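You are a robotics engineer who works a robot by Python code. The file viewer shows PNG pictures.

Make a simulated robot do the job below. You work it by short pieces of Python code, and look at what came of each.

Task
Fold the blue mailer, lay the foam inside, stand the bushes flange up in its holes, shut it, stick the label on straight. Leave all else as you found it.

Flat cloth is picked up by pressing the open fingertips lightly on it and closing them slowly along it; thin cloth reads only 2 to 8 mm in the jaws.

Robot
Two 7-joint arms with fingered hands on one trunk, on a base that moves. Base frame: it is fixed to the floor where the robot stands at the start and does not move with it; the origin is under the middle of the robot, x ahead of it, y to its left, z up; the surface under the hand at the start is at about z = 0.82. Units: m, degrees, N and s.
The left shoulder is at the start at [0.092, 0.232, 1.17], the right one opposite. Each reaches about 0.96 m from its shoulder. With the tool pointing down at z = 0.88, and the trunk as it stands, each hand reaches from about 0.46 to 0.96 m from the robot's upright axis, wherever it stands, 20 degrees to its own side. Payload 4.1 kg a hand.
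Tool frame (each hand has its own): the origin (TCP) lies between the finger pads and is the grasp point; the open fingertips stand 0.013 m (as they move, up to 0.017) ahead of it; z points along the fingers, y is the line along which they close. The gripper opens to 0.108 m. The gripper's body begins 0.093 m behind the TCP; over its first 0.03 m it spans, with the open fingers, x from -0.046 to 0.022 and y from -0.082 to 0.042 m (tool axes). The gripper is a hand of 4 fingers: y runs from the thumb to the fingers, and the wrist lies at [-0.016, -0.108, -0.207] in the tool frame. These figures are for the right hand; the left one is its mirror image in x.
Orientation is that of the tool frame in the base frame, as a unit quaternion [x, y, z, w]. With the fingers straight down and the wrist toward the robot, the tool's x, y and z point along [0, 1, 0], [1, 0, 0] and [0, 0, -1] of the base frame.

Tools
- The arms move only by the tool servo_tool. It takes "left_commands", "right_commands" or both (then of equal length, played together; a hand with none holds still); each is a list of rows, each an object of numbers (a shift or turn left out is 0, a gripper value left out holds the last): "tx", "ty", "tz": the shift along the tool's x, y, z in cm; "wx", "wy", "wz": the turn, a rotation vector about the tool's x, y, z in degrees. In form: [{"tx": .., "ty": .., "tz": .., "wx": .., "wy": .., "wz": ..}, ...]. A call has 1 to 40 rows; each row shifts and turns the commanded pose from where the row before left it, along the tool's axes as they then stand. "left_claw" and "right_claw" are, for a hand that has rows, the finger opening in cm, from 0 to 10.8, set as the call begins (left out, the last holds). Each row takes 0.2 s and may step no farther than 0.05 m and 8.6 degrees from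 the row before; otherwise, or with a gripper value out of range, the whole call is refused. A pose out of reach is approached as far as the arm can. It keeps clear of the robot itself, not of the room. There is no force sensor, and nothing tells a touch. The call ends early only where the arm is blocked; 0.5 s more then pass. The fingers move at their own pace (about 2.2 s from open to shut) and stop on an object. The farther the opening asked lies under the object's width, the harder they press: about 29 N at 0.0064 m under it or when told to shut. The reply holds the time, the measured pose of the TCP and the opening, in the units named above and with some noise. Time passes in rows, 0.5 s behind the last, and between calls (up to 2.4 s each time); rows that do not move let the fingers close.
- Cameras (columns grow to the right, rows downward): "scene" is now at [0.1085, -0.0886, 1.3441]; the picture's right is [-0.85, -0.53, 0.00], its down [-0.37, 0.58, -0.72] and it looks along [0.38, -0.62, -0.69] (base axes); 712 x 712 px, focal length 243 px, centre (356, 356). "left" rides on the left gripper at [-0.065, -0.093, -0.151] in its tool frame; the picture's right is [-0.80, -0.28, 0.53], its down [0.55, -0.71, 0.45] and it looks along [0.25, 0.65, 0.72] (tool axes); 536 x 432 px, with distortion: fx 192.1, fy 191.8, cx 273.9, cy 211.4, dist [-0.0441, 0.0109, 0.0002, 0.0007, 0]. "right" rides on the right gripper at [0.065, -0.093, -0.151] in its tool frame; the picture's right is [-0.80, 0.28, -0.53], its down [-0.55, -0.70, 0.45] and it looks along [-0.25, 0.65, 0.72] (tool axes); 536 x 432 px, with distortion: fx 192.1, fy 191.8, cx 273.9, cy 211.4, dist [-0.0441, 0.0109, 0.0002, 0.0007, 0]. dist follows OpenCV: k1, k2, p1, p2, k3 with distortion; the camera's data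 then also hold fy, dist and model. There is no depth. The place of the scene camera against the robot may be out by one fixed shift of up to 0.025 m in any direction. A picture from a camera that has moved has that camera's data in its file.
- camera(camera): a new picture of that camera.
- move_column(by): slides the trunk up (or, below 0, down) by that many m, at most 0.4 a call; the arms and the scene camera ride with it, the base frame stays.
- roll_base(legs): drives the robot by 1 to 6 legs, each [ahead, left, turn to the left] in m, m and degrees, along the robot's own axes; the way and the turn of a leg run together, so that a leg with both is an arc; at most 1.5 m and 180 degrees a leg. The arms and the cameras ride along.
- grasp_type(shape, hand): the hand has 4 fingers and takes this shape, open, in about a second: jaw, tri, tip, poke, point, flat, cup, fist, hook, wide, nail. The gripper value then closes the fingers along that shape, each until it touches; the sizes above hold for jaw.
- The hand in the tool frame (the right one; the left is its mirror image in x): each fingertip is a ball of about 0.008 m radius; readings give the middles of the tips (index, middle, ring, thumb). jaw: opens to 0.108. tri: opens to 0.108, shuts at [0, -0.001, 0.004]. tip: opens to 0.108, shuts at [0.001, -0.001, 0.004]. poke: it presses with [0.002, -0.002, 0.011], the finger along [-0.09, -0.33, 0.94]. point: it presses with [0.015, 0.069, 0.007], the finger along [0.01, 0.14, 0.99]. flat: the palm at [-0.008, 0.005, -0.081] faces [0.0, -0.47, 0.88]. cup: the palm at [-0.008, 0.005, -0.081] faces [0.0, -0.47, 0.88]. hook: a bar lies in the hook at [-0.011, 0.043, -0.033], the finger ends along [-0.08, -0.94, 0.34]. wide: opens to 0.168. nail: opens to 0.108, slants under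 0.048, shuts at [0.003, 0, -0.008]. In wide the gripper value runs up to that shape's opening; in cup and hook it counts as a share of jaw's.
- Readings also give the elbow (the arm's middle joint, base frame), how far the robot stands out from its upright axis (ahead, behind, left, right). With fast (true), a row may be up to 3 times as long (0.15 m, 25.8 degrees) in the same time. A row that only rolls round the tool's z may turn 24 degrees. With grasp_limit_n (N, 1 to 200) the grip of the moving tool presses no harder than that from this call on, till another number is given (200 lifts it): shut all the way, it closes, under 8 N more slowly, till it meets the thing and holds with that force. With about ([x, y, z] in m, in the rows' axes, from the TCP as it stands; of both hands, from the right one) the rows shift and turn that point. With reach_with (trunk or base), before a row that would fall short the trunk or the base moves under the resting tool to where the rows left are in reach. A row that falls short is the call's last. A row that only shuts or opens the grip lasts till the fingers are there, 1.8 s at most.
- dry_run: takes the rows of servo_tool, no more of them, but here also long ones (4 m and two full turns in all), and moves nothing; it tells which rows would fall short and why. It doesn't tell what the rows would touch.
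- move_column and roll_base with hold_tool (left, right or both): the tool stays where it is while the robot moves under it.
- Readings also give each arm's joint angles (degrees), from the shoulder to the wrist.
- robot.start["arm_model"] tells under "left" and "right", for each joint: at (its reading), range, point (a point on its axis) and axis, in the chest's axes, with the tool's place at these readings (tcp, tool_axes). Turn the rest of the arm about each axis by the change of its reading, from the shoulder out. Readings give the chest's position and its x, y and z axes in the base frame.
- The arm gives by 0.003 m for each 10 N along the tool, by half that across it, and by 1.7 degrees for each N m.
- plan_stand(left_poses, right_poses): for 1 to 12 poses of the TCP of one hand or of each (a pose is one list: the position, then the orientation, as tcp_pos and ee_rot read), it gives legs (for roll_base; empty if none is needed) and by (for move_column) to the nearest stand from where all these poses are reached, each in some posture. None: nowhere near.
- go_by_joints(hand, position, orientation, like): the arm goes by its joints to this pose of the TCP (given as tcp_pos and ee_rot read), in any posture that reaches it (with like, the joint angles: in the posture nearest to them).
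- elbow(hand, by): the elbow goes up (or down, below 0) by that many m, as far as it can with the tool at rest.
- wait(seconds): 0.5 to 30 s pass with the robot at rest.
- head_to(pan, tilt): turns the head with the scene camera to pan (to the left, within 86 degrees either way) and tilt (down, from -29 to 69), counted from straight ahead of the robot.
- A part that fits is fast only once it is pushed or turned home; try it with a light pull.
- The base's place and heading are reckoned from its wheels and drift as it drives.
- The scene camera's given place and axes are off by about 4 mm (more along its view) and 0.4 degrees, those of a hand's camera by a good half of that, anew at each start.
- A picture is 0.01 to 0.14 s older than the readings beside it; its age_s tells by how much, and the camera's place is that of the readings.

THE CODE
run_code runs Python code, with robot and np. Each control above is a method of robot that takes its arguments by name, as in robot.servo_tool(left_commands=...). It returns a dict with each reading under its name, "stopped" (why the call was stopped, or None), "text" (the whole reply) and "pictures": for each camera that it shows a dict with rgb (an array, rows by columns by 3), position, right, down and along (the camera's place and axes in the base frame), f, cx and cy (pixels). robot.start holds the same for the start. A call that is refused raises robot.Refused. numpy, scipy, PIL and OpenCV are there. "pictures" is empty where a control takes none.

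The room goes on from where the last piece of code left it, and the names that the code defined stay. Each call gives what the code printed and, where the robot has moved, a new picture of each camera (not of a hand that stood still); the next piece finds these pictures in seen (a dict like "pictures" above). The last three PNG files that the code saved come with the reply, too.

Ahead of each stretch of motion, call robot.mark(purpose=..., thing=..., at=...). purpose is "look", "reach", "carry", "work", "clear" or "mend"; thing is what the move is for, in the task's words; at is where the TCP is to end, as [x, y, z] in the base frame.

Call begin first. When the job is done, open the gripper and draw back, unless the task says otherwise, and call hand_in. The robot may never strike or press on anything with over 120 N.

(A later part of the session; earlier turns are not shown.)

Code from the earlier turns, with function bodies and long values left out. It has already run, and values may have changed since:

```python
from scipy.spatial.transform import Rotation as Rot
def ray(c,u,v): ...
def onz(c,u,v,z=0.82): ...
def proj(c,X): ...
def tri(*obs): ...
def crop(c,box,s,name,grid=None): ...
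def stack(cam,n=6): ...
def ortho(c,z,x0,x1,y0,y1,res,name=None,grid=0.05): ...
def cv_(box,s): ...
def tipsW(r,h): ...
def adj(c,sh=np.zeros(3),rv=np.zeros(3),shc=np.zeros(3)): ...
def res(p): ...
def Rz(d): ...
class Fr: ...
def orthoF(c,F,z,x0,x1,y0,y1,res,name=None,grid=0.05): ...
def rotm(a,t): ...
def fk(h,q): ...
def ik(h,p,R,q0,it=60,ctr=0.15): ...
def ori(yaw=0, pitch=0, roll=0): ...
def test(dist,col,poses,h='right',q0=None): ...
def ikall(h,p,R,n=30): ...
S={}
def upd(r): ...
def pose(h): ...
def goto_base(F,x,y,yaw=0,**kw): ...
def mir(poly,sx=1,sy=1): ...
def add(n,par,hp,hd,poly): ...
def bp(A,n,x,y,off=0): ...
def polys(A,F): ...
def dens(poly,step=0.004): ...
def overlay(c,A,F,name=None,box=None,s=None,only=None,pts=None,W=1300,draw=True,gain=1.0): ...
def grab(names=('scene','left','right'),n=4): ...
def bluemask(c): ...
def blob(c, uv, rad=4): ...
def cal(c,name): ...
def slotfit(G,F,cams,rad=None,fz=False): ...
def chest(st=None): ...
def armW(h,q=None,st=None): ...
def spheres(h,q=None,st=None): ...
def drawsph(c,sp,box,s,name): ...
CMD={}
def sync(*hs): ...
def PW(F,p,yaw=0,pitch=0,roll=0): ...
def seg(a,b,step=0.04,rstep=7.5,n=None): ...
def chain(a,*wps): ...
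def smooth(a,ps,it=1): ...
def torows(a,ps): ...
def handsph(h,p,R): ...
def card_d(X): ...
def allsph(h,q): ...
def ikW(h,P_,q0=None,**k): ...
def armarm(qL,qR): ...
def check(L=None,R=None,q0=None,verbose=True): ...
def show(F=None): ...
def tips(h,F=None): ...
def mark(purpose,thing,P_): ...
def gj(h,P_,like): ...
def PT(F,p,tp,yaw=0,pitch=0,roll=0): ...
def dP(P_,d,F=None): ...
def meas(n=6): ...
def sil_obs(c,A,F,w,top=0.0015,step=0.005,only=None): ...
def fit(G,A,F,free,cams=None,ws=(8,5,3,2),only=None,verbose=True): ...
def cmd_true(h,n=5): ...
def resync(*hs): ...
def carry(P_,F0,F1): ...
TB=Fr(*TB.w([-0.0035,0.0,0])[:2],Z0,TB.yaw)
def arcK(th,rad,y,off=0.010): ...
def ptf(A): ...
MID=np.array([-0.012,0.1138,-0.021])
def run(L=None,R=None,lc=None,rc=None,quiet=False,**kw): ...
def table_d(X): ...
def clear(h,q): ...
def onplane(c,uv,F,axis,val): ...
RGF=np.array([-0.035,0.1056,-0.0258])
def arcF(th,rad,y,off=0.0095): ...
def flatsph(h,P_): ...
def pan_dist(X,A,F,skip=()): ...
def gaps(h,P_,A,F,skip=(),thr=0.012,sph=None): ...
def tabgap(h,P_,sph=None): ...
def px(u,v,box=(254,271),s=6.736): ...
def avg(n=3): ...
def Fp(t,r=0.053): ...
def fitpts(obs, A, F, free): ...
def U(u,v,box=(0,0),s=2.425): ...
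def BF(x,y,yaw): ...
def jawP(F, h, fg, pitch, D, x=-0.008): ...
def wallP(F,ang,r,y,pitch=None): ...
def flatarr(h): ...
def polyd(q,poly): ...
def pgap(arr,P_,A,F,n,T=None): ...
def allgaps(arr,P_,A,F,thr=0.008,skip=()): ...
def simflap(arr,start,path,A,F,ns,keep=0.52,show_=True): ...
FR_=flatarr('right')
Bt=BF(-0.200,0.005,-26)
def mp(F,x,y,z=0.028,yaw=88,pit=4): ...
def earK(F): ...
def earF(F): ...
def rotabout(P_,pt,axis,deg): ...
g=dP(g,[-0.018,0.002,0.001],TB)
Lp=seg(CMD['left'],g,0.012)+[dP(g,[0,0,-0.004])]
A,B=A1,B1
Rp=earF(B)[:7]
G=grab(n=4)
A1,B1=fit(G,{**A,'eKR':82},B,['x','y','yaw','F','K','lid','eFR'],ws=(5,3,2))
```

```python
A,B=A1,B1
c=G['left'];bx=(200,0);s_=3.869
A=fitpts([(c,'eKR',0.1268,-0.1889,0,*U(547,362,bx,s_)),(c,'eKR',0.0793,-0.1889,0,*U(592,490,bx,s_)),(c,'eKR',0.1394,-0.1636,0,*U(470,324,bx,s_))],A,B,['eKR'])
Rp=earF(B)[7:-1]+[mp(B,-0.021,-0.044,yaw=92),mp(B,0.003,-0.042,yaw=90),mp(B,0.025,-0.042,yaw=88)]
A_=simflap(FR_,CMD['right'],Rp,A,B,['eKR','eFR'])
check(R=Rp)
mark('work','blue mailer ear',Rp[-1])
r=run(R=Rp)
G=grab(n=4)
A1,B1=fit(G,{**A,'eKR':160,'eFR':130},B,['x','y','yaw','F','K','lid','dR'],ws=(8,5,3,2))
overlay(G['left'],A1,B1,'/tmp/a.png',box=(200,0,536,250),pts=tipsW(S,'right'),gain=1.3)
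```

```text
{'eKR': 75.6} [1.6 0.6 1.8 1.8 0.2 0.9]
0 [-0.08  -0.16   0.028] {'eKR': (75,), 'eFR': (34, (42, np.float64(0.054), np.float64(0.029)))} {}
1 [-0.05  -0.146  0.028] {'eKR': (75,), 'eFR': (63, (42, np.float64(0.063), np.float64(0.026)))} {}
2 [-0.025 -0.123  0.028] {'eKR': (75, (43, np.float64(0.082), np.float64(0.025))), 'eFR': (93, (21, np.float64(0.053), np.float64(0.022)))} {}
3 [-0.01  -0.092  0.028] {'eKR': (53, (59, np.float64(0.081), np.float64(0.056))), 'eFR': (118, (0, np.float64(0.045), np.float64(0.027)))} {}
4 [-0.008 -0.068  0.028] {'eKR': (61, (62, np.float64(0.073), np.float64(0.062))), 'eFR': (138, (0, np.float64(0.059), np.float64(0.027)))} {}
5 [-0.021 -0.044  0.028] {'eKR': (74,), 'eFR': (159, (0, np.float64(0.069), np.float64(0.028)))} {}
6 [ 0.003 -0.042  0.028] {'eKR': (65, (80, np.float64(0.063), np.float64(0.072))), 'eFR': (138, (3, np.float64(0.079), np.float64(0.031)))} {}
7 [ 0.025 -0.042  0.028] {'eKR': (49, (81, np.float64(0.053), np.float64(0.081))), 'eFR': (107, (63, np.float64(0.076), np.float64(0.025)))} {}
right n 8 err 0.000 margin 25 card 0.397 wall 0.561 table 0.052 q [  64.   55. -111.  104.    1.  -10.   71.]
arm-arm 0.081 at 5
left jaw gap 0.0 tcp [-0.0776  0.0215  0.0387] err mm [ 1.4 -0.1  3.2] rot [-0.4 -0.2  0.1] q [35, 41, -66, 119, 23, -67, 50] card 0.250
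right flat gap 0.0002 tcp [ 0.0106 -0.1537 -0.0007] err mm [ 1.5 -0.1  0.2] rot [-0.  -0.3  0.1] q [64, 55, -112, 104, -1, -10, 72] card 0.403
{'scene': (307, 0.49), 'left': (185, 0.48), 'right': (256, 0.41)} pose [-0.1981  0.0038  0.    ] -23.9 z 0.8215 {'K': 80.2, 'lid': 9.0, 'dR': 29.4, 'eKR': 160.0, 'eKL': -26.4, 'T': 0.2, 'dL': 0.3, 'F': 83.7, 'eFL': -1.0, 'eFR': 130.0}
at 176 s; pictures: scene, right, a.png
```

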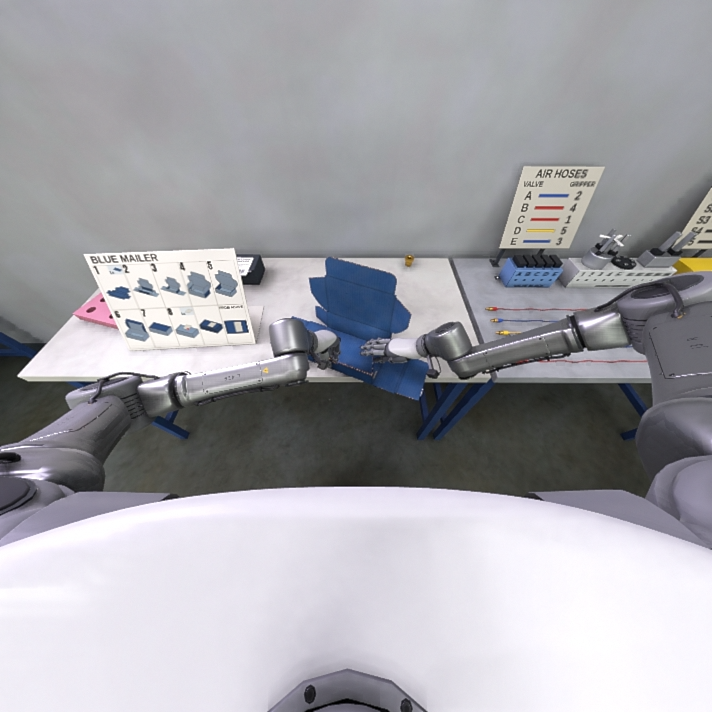

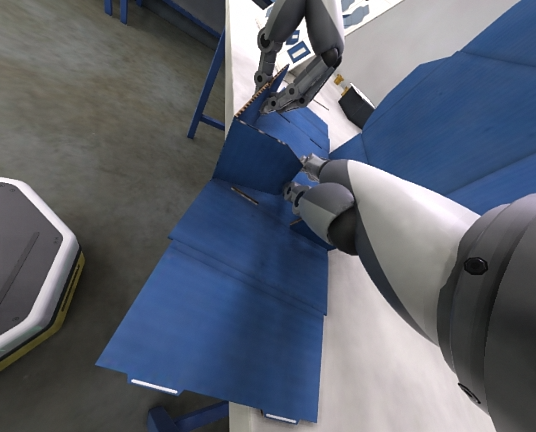

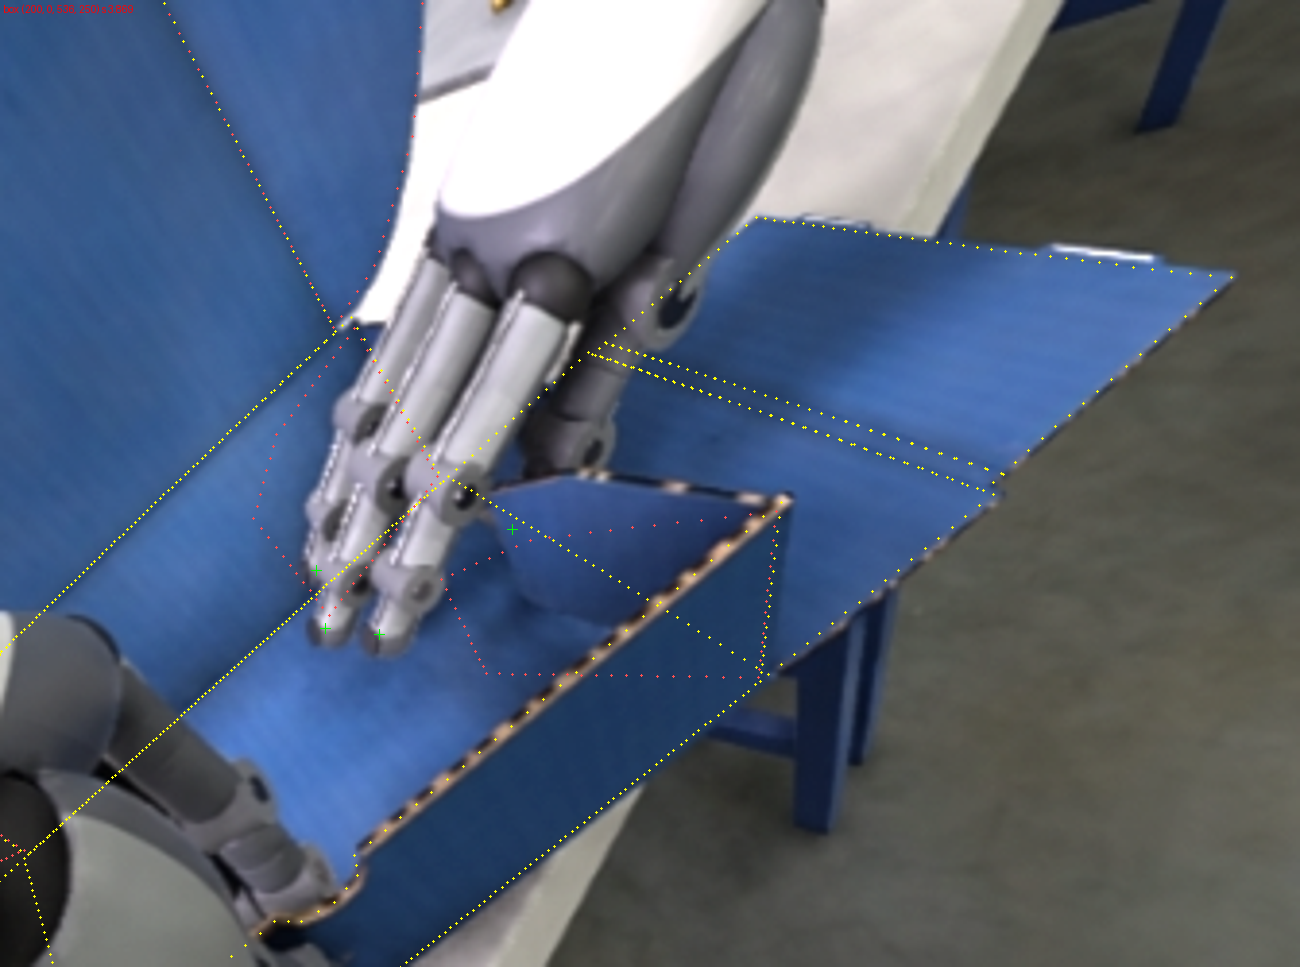

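```python
A,B=A1,B1
A['dR']=23.2
def lidpt(K,lid,s,y,off=0.0095): return bp({**A,'K':K,'lid':lid},'lid',0.1459+s,y,off)
tgt=lidpt(63,-12,0.125,-0.065);print(tgt)
Rp=[mp(B,0.019,-0.042,0.05),mp(B,0.014,-0.045,0.08,86),mp(B,0.016,-0.052,0.118,80),mp(B,0.034,-0.06,0.15,73),mp(B,0.066,-0.062,0.17,67)]
end=PT(B,tgt,RGF,62,4)
Rp+=seg(Rp[-1],end,0.03)
for p in Rp: print(B.l(p[0]+p[1]@RGF).round(3),allgaps(FR_,p,{**A,'eKR':60,'eFR':110},B,thr=0.005))
print(allgaps(FR_,end,{**A,'K':63,'lid':-12,'eKR':70,'eFR':80},B,thr=0.02))
check(R=Rp)
mark('work','blue mailer lid',Rp[-1])
r=run(R=Rp)
G=grab(n=4)
A1,B1=fit(G,{**A,'eKR':72,'eFR':80,'K':63,'lid':-12},B,['x','y','yaw','F','K','lid','dR','T'],ws=(14,10,8,5,3,2))
overlay(G['left'],A1,B1,'/tmp/a.png',box=(100,0,536,300),pts=tipsW(S,'right'),gain=1.3)
overlay(G['scene'],A1,B1,'/tmp/b.png')
```

```text
[ 0.1791 -0.065   0.1667]
[ 0.042 -0.051  0.054] {'eFR': (1.8, 63)}
[ 0.036 -0.055  0.084] {}
[ 0.037 -0.064  0.122] {}
[ 0.054 -0.075  0.154] {}
[ 0.084 -0.079  0.174] {'lid': (-3.9, 42)}
[ 0.108 -0.075  0.172] {'lid': (-10.0, 53), 'dR': (-11.5, 56)}
[ 0.132 -0.072  0.17 ] {'lid': (-11.7, 36), 'dR': (-10.2, 37)}
[ 0.155 -0.068  0.169] {'lid': (-11.7, 17), 'T': (1.3, 92), 'dR': (-13.1, 92)}
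[ 0.179 -0.065  0.167] {'lid': (-2.2, 68), 'dR': (-7.5, 76)}
{'lid': (0.0, 42)}
right n 9 err 0.000 margin 17 card 0.405 wall 0.462 table 0.072 q [  77.   61. -107.  114.   26.  -28.   74.]
arm-arm 0.084 at 0
left jaw gap 0.0 tcp [-0.0785  0.0225  0.0385] err mm [1.5 0.1 3. ] rot [-0.5  0.   0. ] q [35, 41, -66, 119, 22, -67, 50] card 0.250
right flat gap 0.0002 tcp [ 0.0998 -0.1393  0.134 ] err mm [0.2 0.7 0.4] rot [-0.  -0.2 -0.2] q [83, 60, -114, 112, 19, -24, 83] card 0.441
{'scene': (307, 0.51), 'left': (242, 0.72), 'right': (291, 0.62)} pose [-0.1979  0.0044  0.    ] -24.81 z 0.8215 {'K': 54.0, 'lid': 3.8, 'dR': 23.5, 'eKR': 72.0, 'eKL': -26.4, 'T': -7.1, 'dL': 0.3, 'F': 83.1, 'eFL': -1.0, 'eFR': 80.0}
at 179 s; pictures: scene, right, a.png, b.png
```

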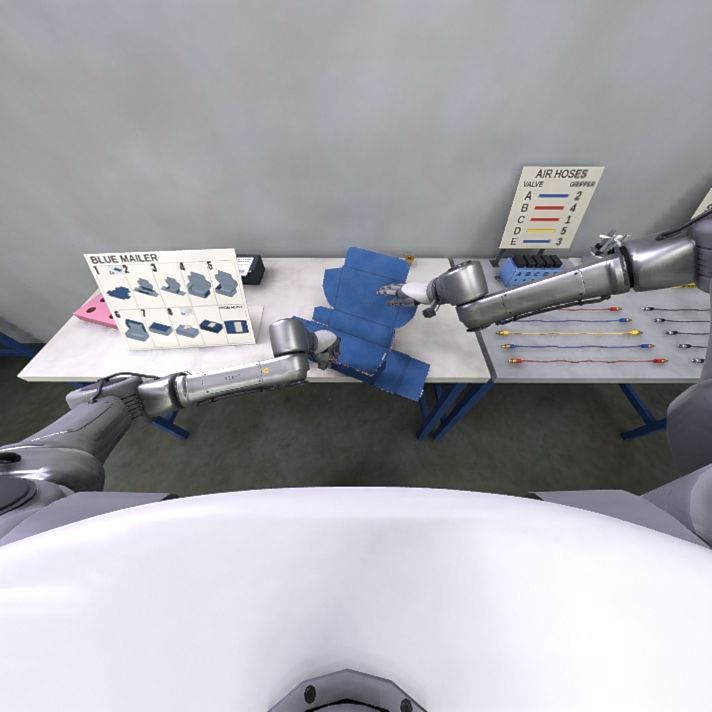

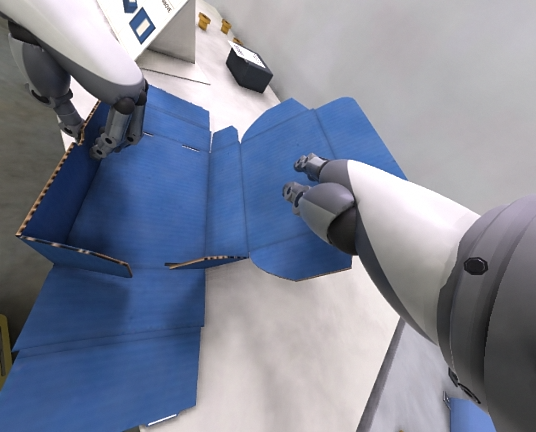

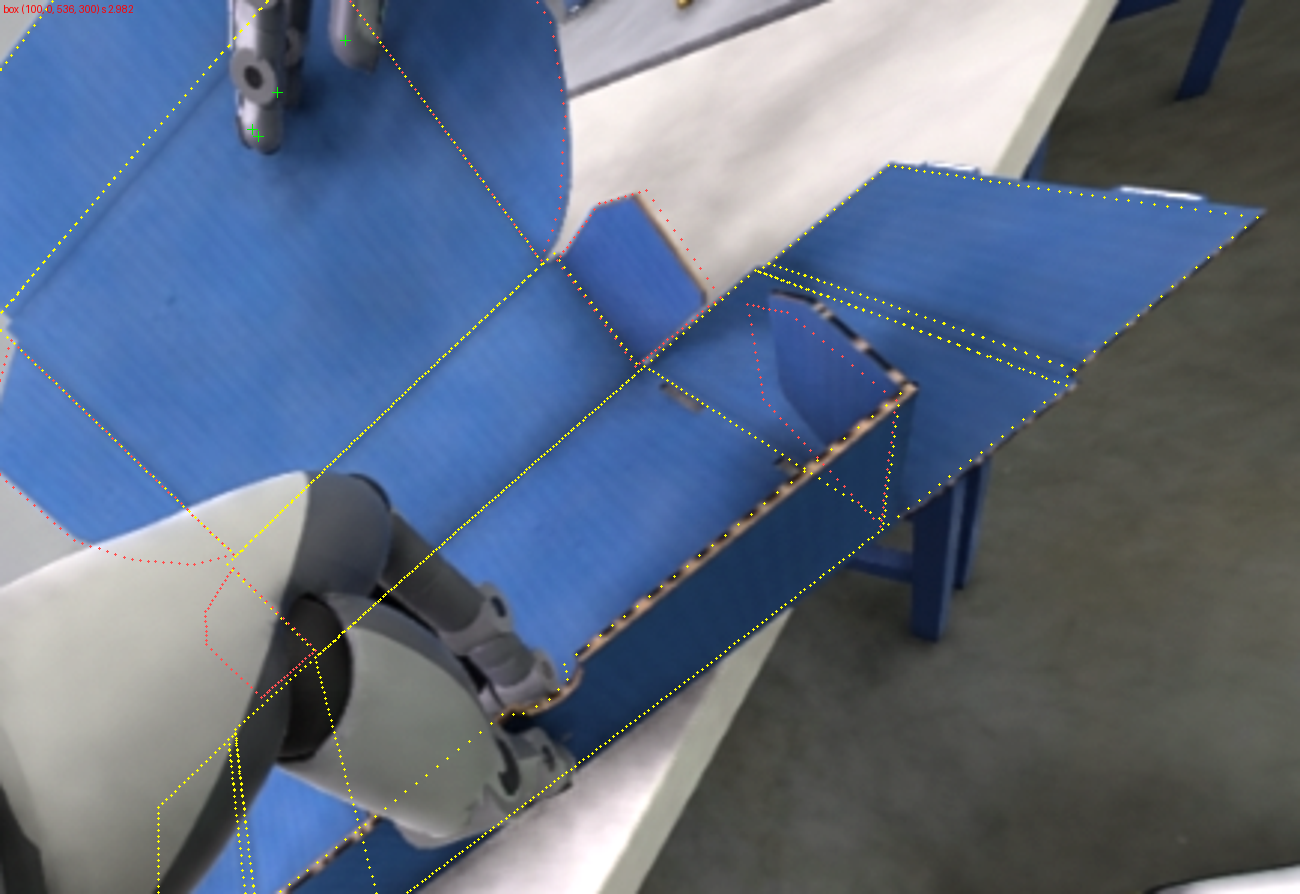

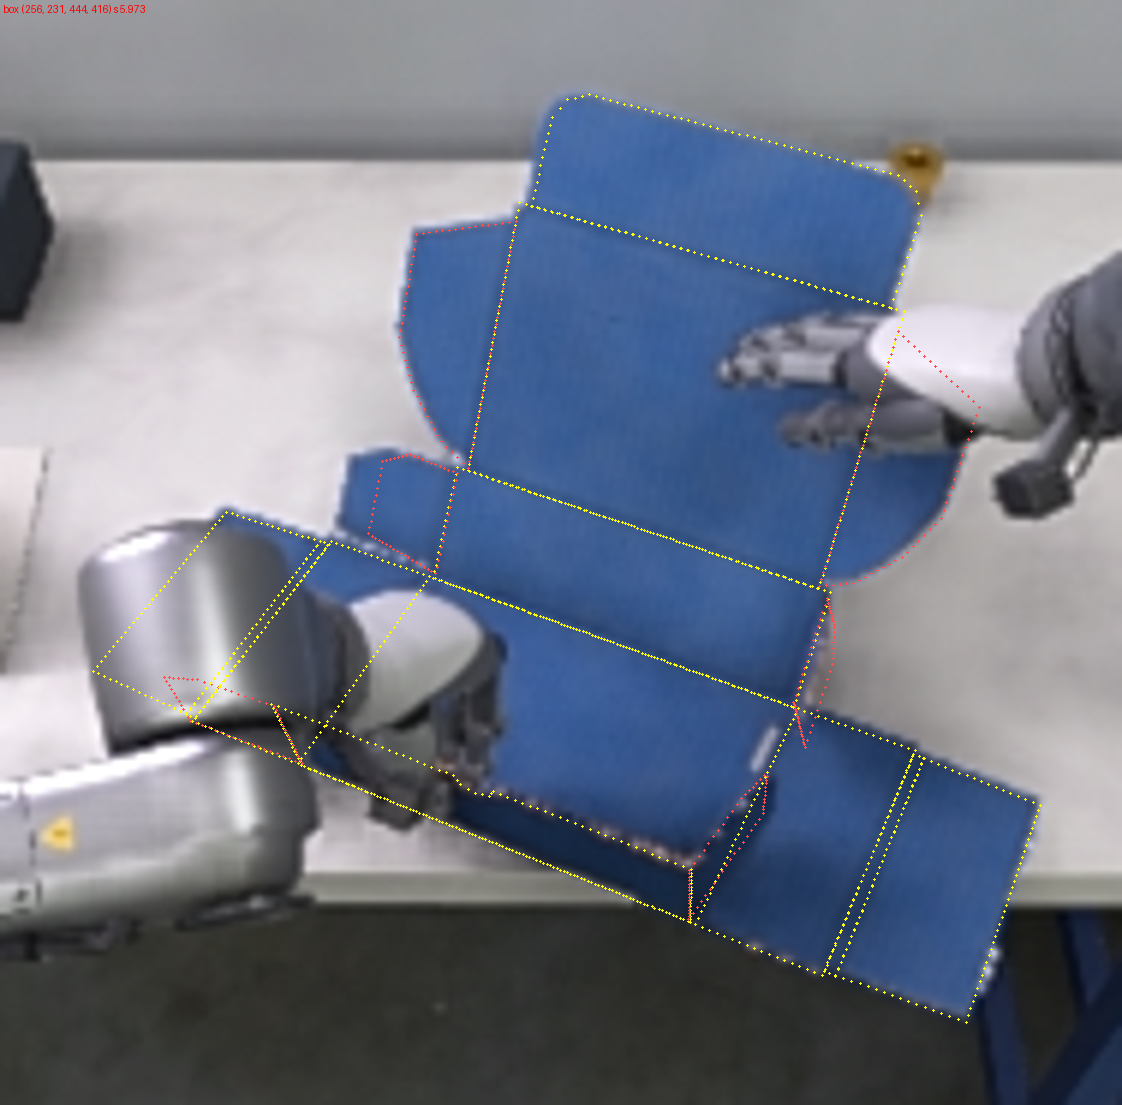

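```python
A,B=A1,B1
A['T']=0
w=[mp(B,0.115,-0.07,0.178,66),mp(B,0.04,-0.13,0.17,74),mp(B,-0.02,-0.24,0.115,82),mp(B,-0.045,-0.292,0.04,86,10),mp(B,-0.045,-0.288,-0.012,86,14)]
Rp=smooth(CMD['right'],chain(CMD['right'],*[(p,0.045) for p in w]))
for p in Rp: print(B.l(p[0]+p[1]@MID).round(3),allgaps(FR_,p,{**A,'K':85,'lid':6},B,thr=0.012),tabgap('right',p))
check(R=Rp)
mark('reach','blue mailer side wall',Rp[-1])
r=run(R=Rp)
G=grab(n=4)
for k0 in (60,75):
    A1,B1=fit(G,{**A,'K':k0,'lid':4},B,['x','y','yaw','F','K','lid'],ws=(14,10,8,5,3,2))
overlay(G['left'],A1,B1,'/tmp/a.png',box=(100,0,536,300),pts=tipsW(S,'right'),gain=1.3)
overlay(G['scene'],A1,B1,'/tmp/b.png')
```

```text
[ 0.139 -0.057  0.17 ] {'lid': (-6.4, 65), 'T': (8.3, 19), 'dR': (-9.0, 73)} (np.float64(162.2), 6)
[ 0.115 -0.072  0.175] {'lid': (-10.1, 8), 'T': (11.1, 13), 'dR': (-8.8, 70)} (np.float64(167.4), 6)
[ 0.09  -0.09   0.175] {'lid': (-8.5, 27), 'dR': (-8.6, 27)} (np.float64(167.3), 6)
[ 0.065 -0.11   0.173] {'lid': (5.9, 21), 'dR': (-0.8, 33)} (np.float64(164.7), 6)
[ 0.042 -0.132  0.167] {'dR': (-9.2, 47)} (np.float64(159.2), 6)
[ 0.025 -0.157  0.156] {'dR': (5.0, 42)} (np.float64(148.3), 6)
[ 0.01  -0.185  0.143] {} (np.float64(134.5), 6)
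[-0.005 -0.212  0.129] {} (np.float64(120.8), 6)
[-0.019 -0.237  0.111] {} (np.float64(106.0), 6)
[-0.028 -0.257  0.09 ] {} (np.float64(89.8), 12)
[-0.037 -0.274  0.065] {} (np.float64(72.4), 12)
[-0.044 -0.287  0.04 ] {} (np.float64(60.3), 12)
[-0.045 -0.29   0.014] {} (np.float64(50.1), 12)
[-0.045 -0.288 -0.012] {} (np.float64(46.8), 12)
right n 14 err 0.000 margin 11 card 0.450 wall 0.487 table 0.081 q [  2.  72. -62. 104. -18.  13.  52.]
arm-arm 0.152 at 0
left jaw gap 0.0 tcp [-0.0789  0.0206  0.0383] err mm [1.4 0.  2.8] rot [-0.5  0.  -0.1] q [35, 41, -66, 119, 23, -67, 50] card 0.251
right flat gap 0.0002 tcp [-0.0623 -0.3925 -0.0609] err mm [ 2.  -0.3 -1. ] rot [ 0.   0.1 -0.3] q [2, 72, -62, 104, -18, 14, 52] card 0.637
{'scene': (329, 0.56), 'left': (222, 0.6), 'right': (389, 0.44)} pose [-0.1999  0.004   0.    ] -24.6 z 0.8215 {'K': 64.9, 'lid': 5.7, 'dR': 23.5, 'eKR': 72.0, 'eKL': -26.4, 'T': 0.0, 'dL': 0.3, 'F': 100.2, 'eFL': -1.0, 'eFR': 80.0}
{'scene': (328, 0.56), 'left': (221, 0.6), 'right': (388, 0.44)} pose [-0.1998  0.004   0.    ] -24.6 z 0.8215 {'K': 65.0, 'lid': 5.6, 'dR': 23.5, 'eKR': 72.0, 'eKL': -26.4, 'T': 0.0, 'dL': 0.3, 'F': 99.5, 'eFL': -1.0, 'eFR': 80.0}
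at 182 s; pictures: scene, right, a.png, b.png
```

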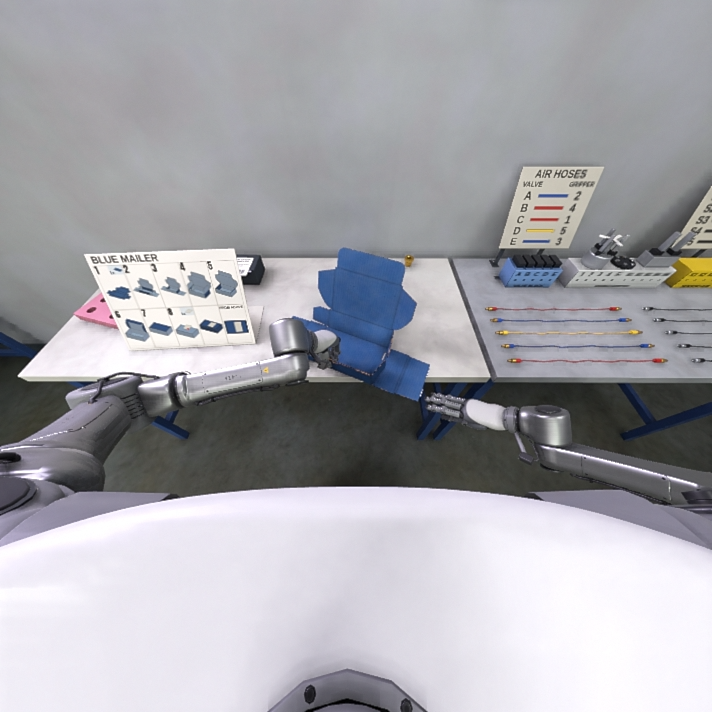

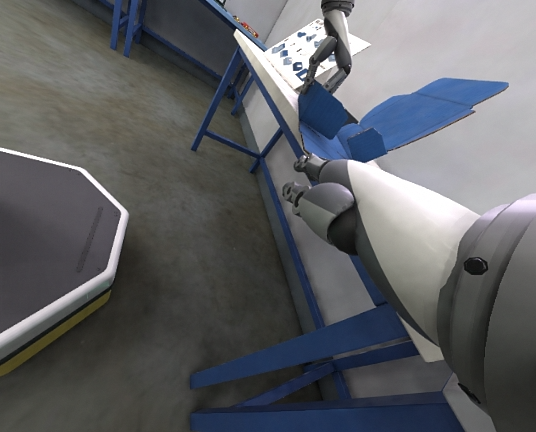

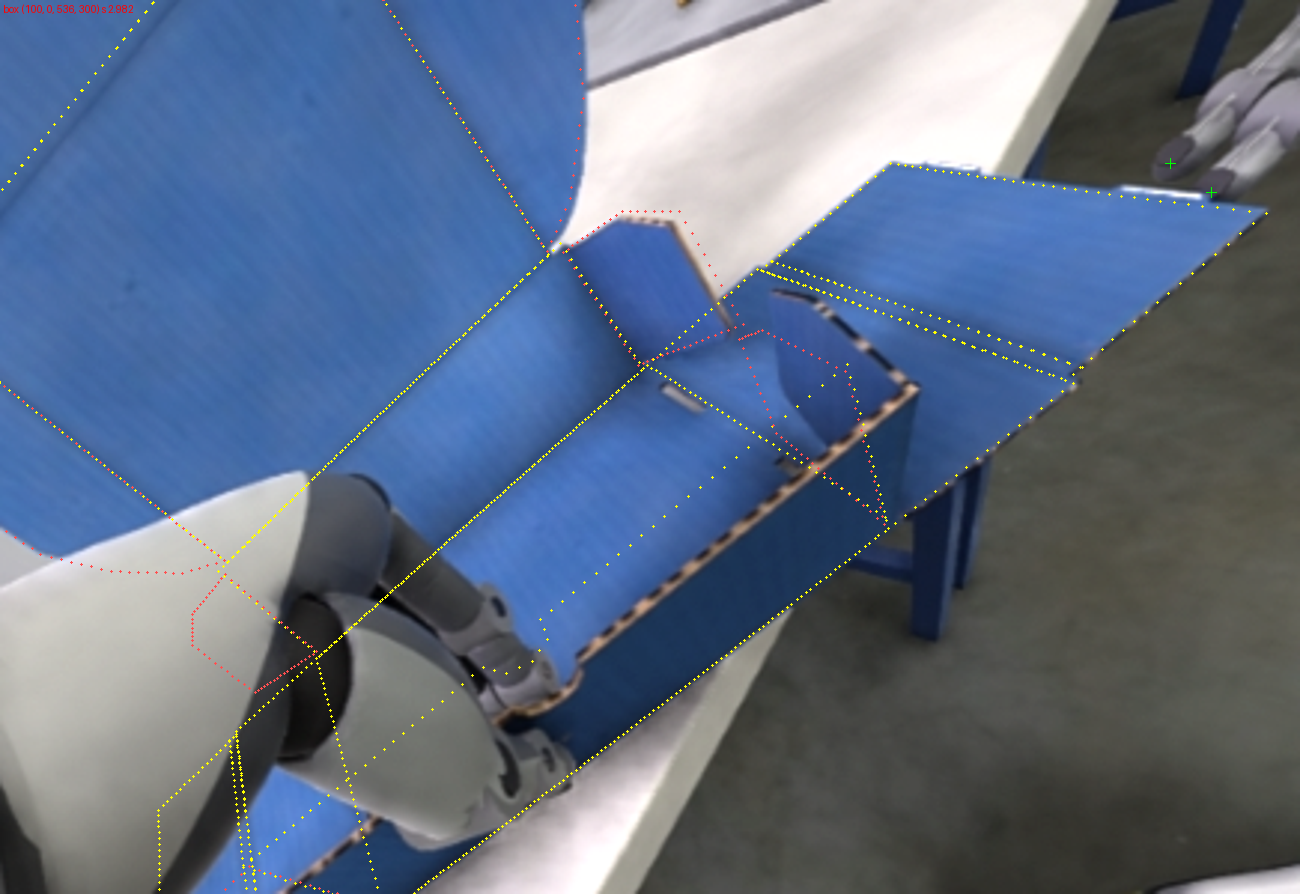

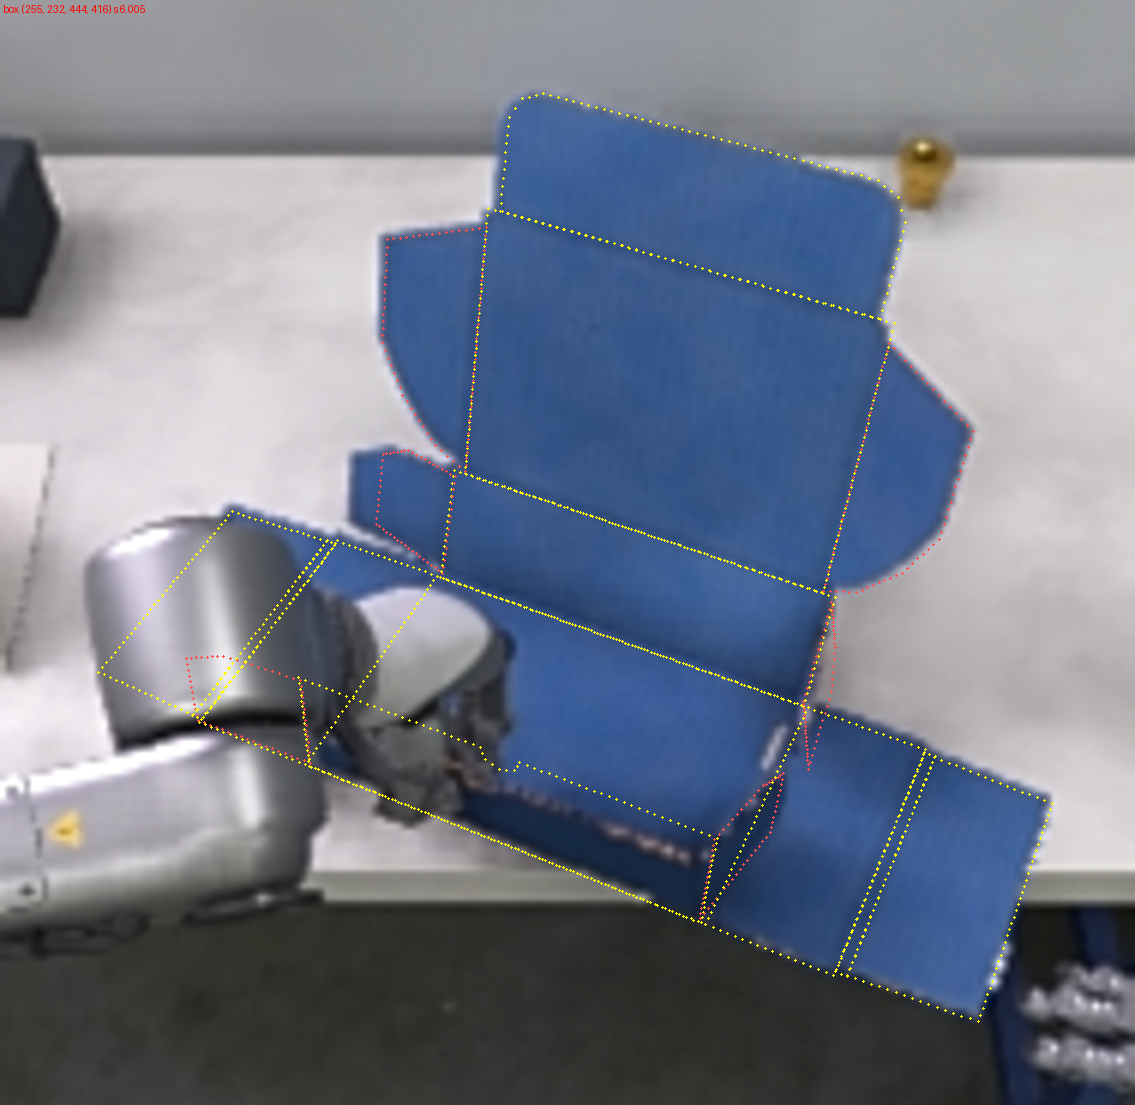

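```python
c=G['left'];bx=(100,0);s_=2.982
A={**A1,'F':82};B=B1
A=fitpts([(c,'eKR',0.1268,-0.1889,0,*U(673,223,bx,s_)),(c,'eKR',0.0793,-0.1889,0,*U(731,326,bx,s_)),(c,'eKR',0.1394,-0.1636,0,*U(619,218,bx,s_)),(c,'eFR',-0.1268,-0.1889,0,*U(773,291,bx,s_)),(c,'eFR',-0.1394,-0.1636,0,*U(818,303,bx,s_)),(c,'F',-0.1439,-0.1172,0,*U(917,388,bx,s_))],A,B,['eKR','eFR','F'])
A['eKL']=-15
def sp_(F,u,z,x=-0.045,pit=14,yaw=86): return mp(F,x,-0.1197-u,z,yaw,pit)
Rp=[sp_(B,0.143,-0.0135),sp_(B,0.120,-0.013),sp_(B,0.119,0.008),sp_(B,0.112,0.032),sp_(B,0.100,0.055,-0.043,12),sp_(B,0.083,0.075,-0.038,10),sp_(B,0.063,0.09,-0.032,8),sp_(B,0.041,0.099,-0.025,6),sp_(B,0.02,0.102,-0.018,5)]
for p in Rp: print(tabgap('right',p),end=' ')
check(R=Rp)
mark('work','blue mailer side wall',Rp[-1])
r=run(R=Rp)
G=grab(n=4)
overlay(G['left'],{**A,'oR':60,'rollR':60},B,'/tmp/a.png',box=(200,0,536,250),pts=tipsW(S,'right'),gain=1.3)
overlay(G['right'],{**A,'oR':60,'rollR':60},B,'/tmp/b.png',box=(100,50,420,350),gain=1.3)
```

```text
{'eKR': 75.8, 'eFR': 74.7, 'F': 81.8} [-0.6 -1.2  1.5  2.1 -0.6 -0.7  0.4 -1.1 -1.9 -0.8 -0.8  2.2]
(np.float64(37.3), 12) (np.float64(27.7), 12) (np.float64(28.9), 12) (np.float64(39.4), 12) (np.float64(55.4), 12) (np.float64(71.5), 12) (np.float64(83.4), 6) (np.float64(91.0), 6) (np.float64(94.0), 6) right n 9 err 0.000 margin 19 card 0.507 wall 0.643 table 0.062 q [  64.   74. -113.  124.   -6.  -13.   72.]
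arm-arm 0.177 at 8
left jaw gap 0.0 tcp [-0.0773  0.022   0.0383] err mm [1.4 0.  2.8] rot [-0.5  0.  -0.1] q [35, 41, -66, 119, 23, -67, 50] card 0.250
right flat gap 0.0002 tcp [-0.0372 -0.2491  0.071 ] err mm [ 0.6  1.  -0.2] rot [ 0.1 -0.4 -0. ] q [65, 73, -114, 124, -9, -14, 74] card 0.503
at 185 s; pictures: scene, right, a.png, b.png
```

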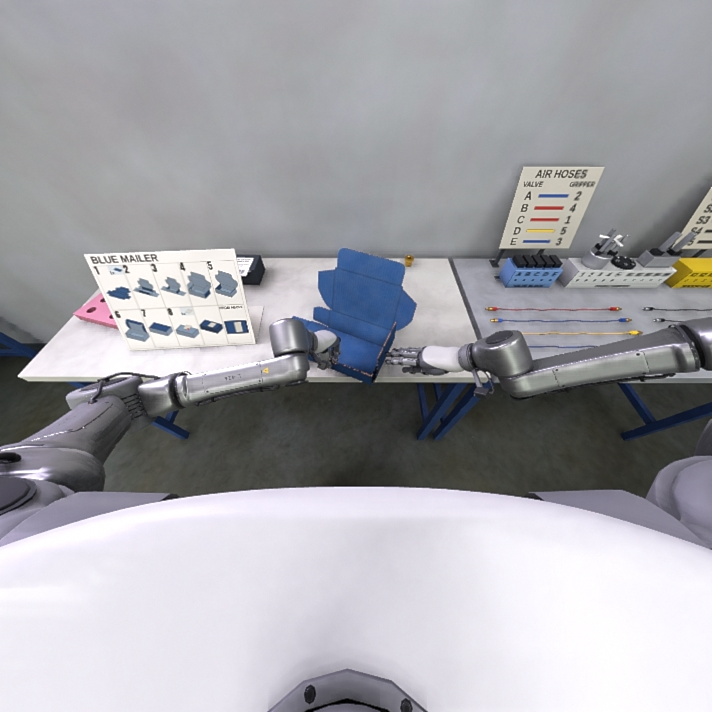

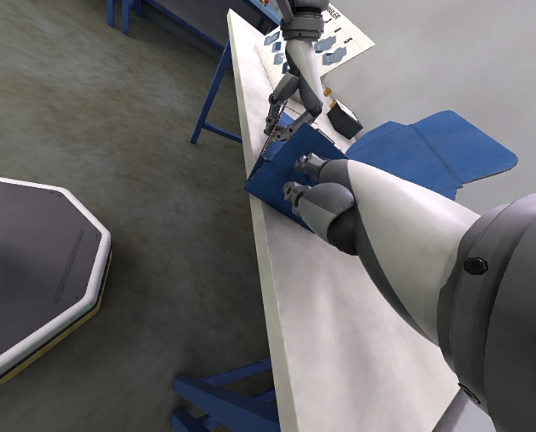

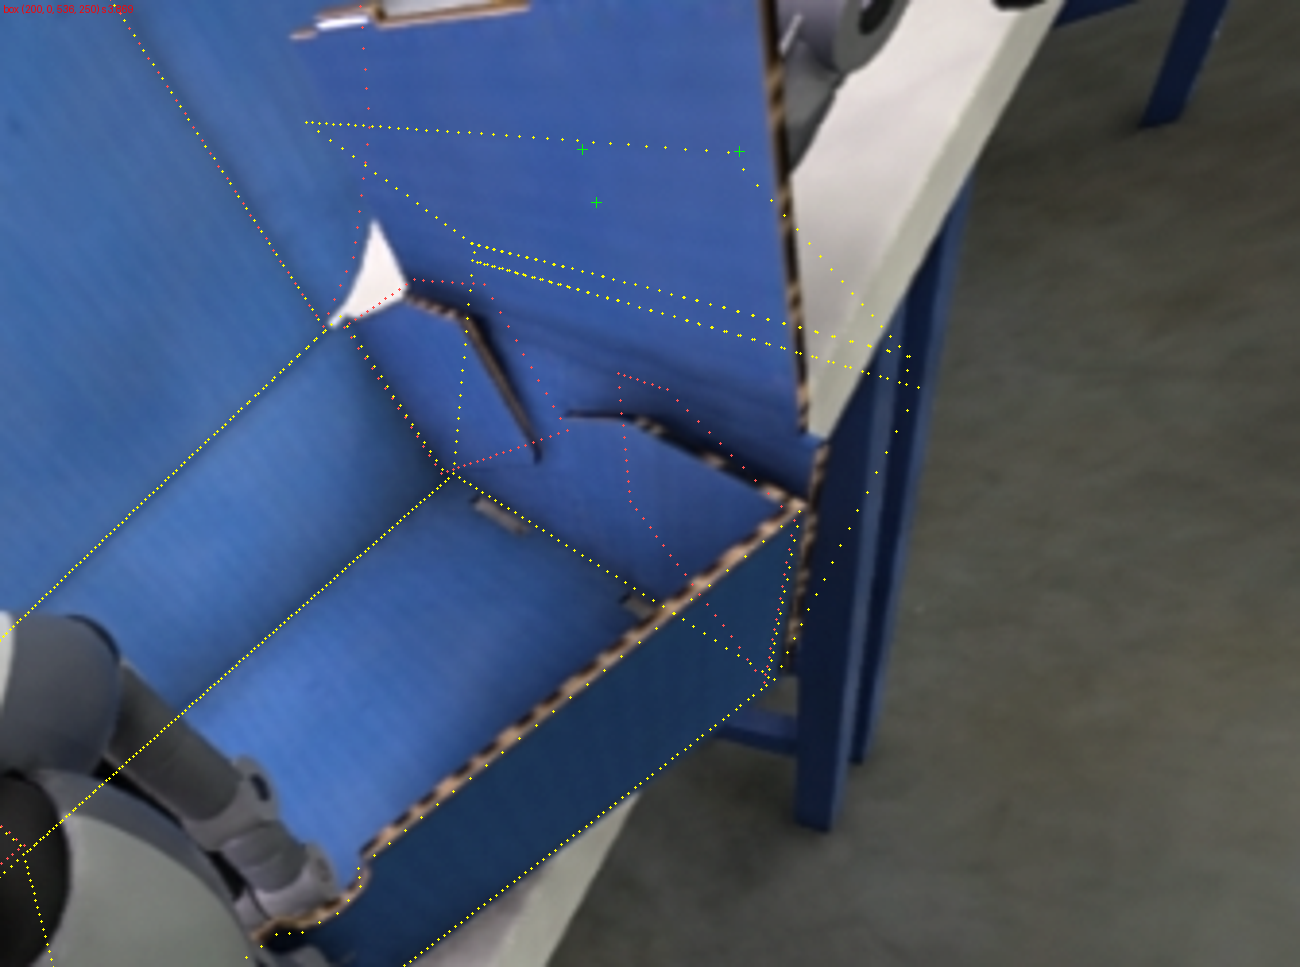

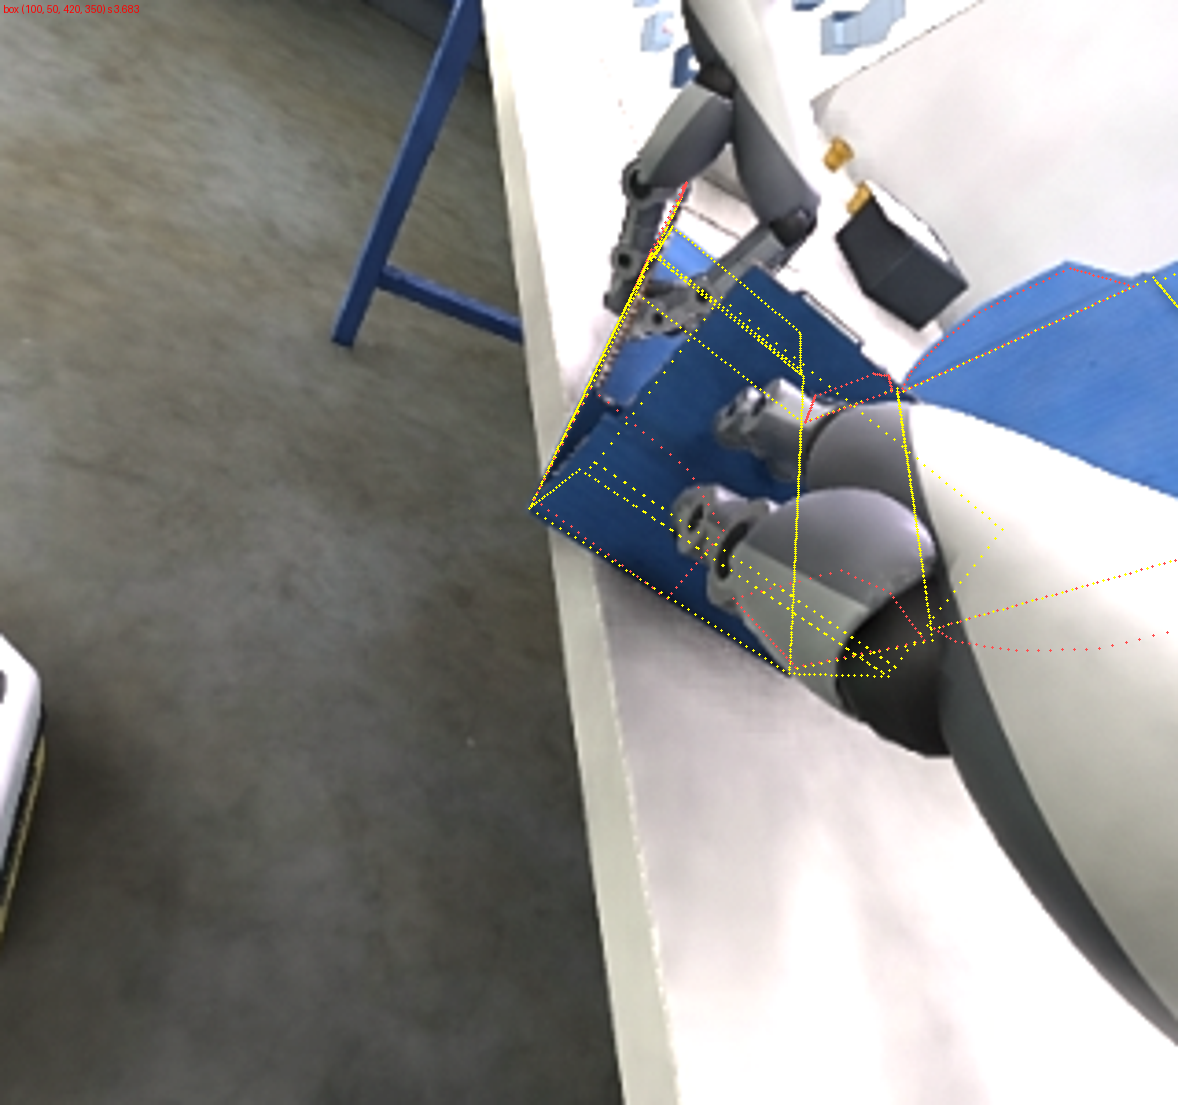

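```python
A1,B1=fit(G,{**A,'oR':83,'rollR':10,'eKR':88,'eFR':88},B,['x','y','yaw','K','lid'],ws=(5,3,2),only=['lid','T','dL','K','oL','iL','sL','base','dR'])
c=G['left'];bx=(200,0);s_=3.869
ob=[(c,'eKR',0.1268,-0.1889,0,*U(467,318,bx,s_)),(c,'eKR',0.0793,-0.1889,0,*U(540,460,bx,s_)),(c,'eFR',-0.1268,-0.1889,0,*U(567,412,bx,s_)),(c,'eFR',-0.1394,-0.1636,0,*U(636,419,bx,s_)),(c,'F',-0.1439,-0.1172,0,*U(803,506,bx,s_)),
 (c,'oR',-0.0763,-0.1894,0,*U(824,442,bx,s_)),(c,'iR',0.0702,-0.2626,0.0015,*U(292,38,bx,s_))]
c=G['right'];bx=(100,50);s_=3.683
ob+=[(c,'iR',-0.0702,-0.2626,0,*U(753,267,bx,s_)),(c,'oR',-0.0763,-0.1894,0,*U(598,404,bx,s_))]
A=fitpts(ob,A1,B1,['eKR','eFR','F','oR','rollR']);B=B1
print(A,tips('right'))
overlay(G['left'],A,B,'/tmp/a.png',box=(200,0,536,250),pts=tipsW(S,'right'),gain=1.3)
overlay(G['right'],A,B,'/tmp/b.png',box=(200,60,536,300),gain=1.5)
overlay(G['scene'],A,B,'/tmp/c.png',box=(330,280,450,395),gain=1.2)
```

```text
{'scene': (210, 0.43), 'left': (66, 0.39), 'right': (147, 0.62)} pose [-0.1993  0.0055  0.    ] -24.86 z 0.8215 {'K': 63.2, 'lid': 8.8, 'dR': 23.5, 'eKR': 88.0, 'eKL': -15.0, 'T': 0.0, 'dL': 0.3, 'F': 81.8, 'eFL': -1.0, 'eFR': 88.0, 'oR': 83.0, 'rollR': 10.0}
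{'eKR': 83.6, 'eFR': 84.7, 'F': 81.6, 'oR': 79.2, 'rollR': 14.8} [-4.4 -3.2 -0.5 -2.4  0.6 -0.9 -1.7 -0.1 -1.9  3.9 -0.8 -0.8 -0.8 -1.2 -0.1 -1.7  2.   3.4]
{'K': np.float64(63.180015864052265), 'lid': np.float64(8.781048527106769), 'dR': np.float64(23.503796127048577), 'eKR': np.float64(83.57614616171169), 'eKL': -15, 'T': 0, 'dL': np.float64(0.257342481596354), 'F': np.float64(81.57413529389018), 'eFL': np.float64(-1.0417700220332466), 'eFR': np.float64(84.6584641525193), 'oR': np.float64(79.17914242045057), 'rollR': np.float64(14.83844573636891)} [[-0.0425 -0.1491  0.1068]
 [-0.0164 -0.1381  0.1028]
 [ 0.0055 -0.1524  0.1021]
 [-0.0459 -0.1985  0.1054]]
at 185 s; pictures: a.png, b.png, c.png
```

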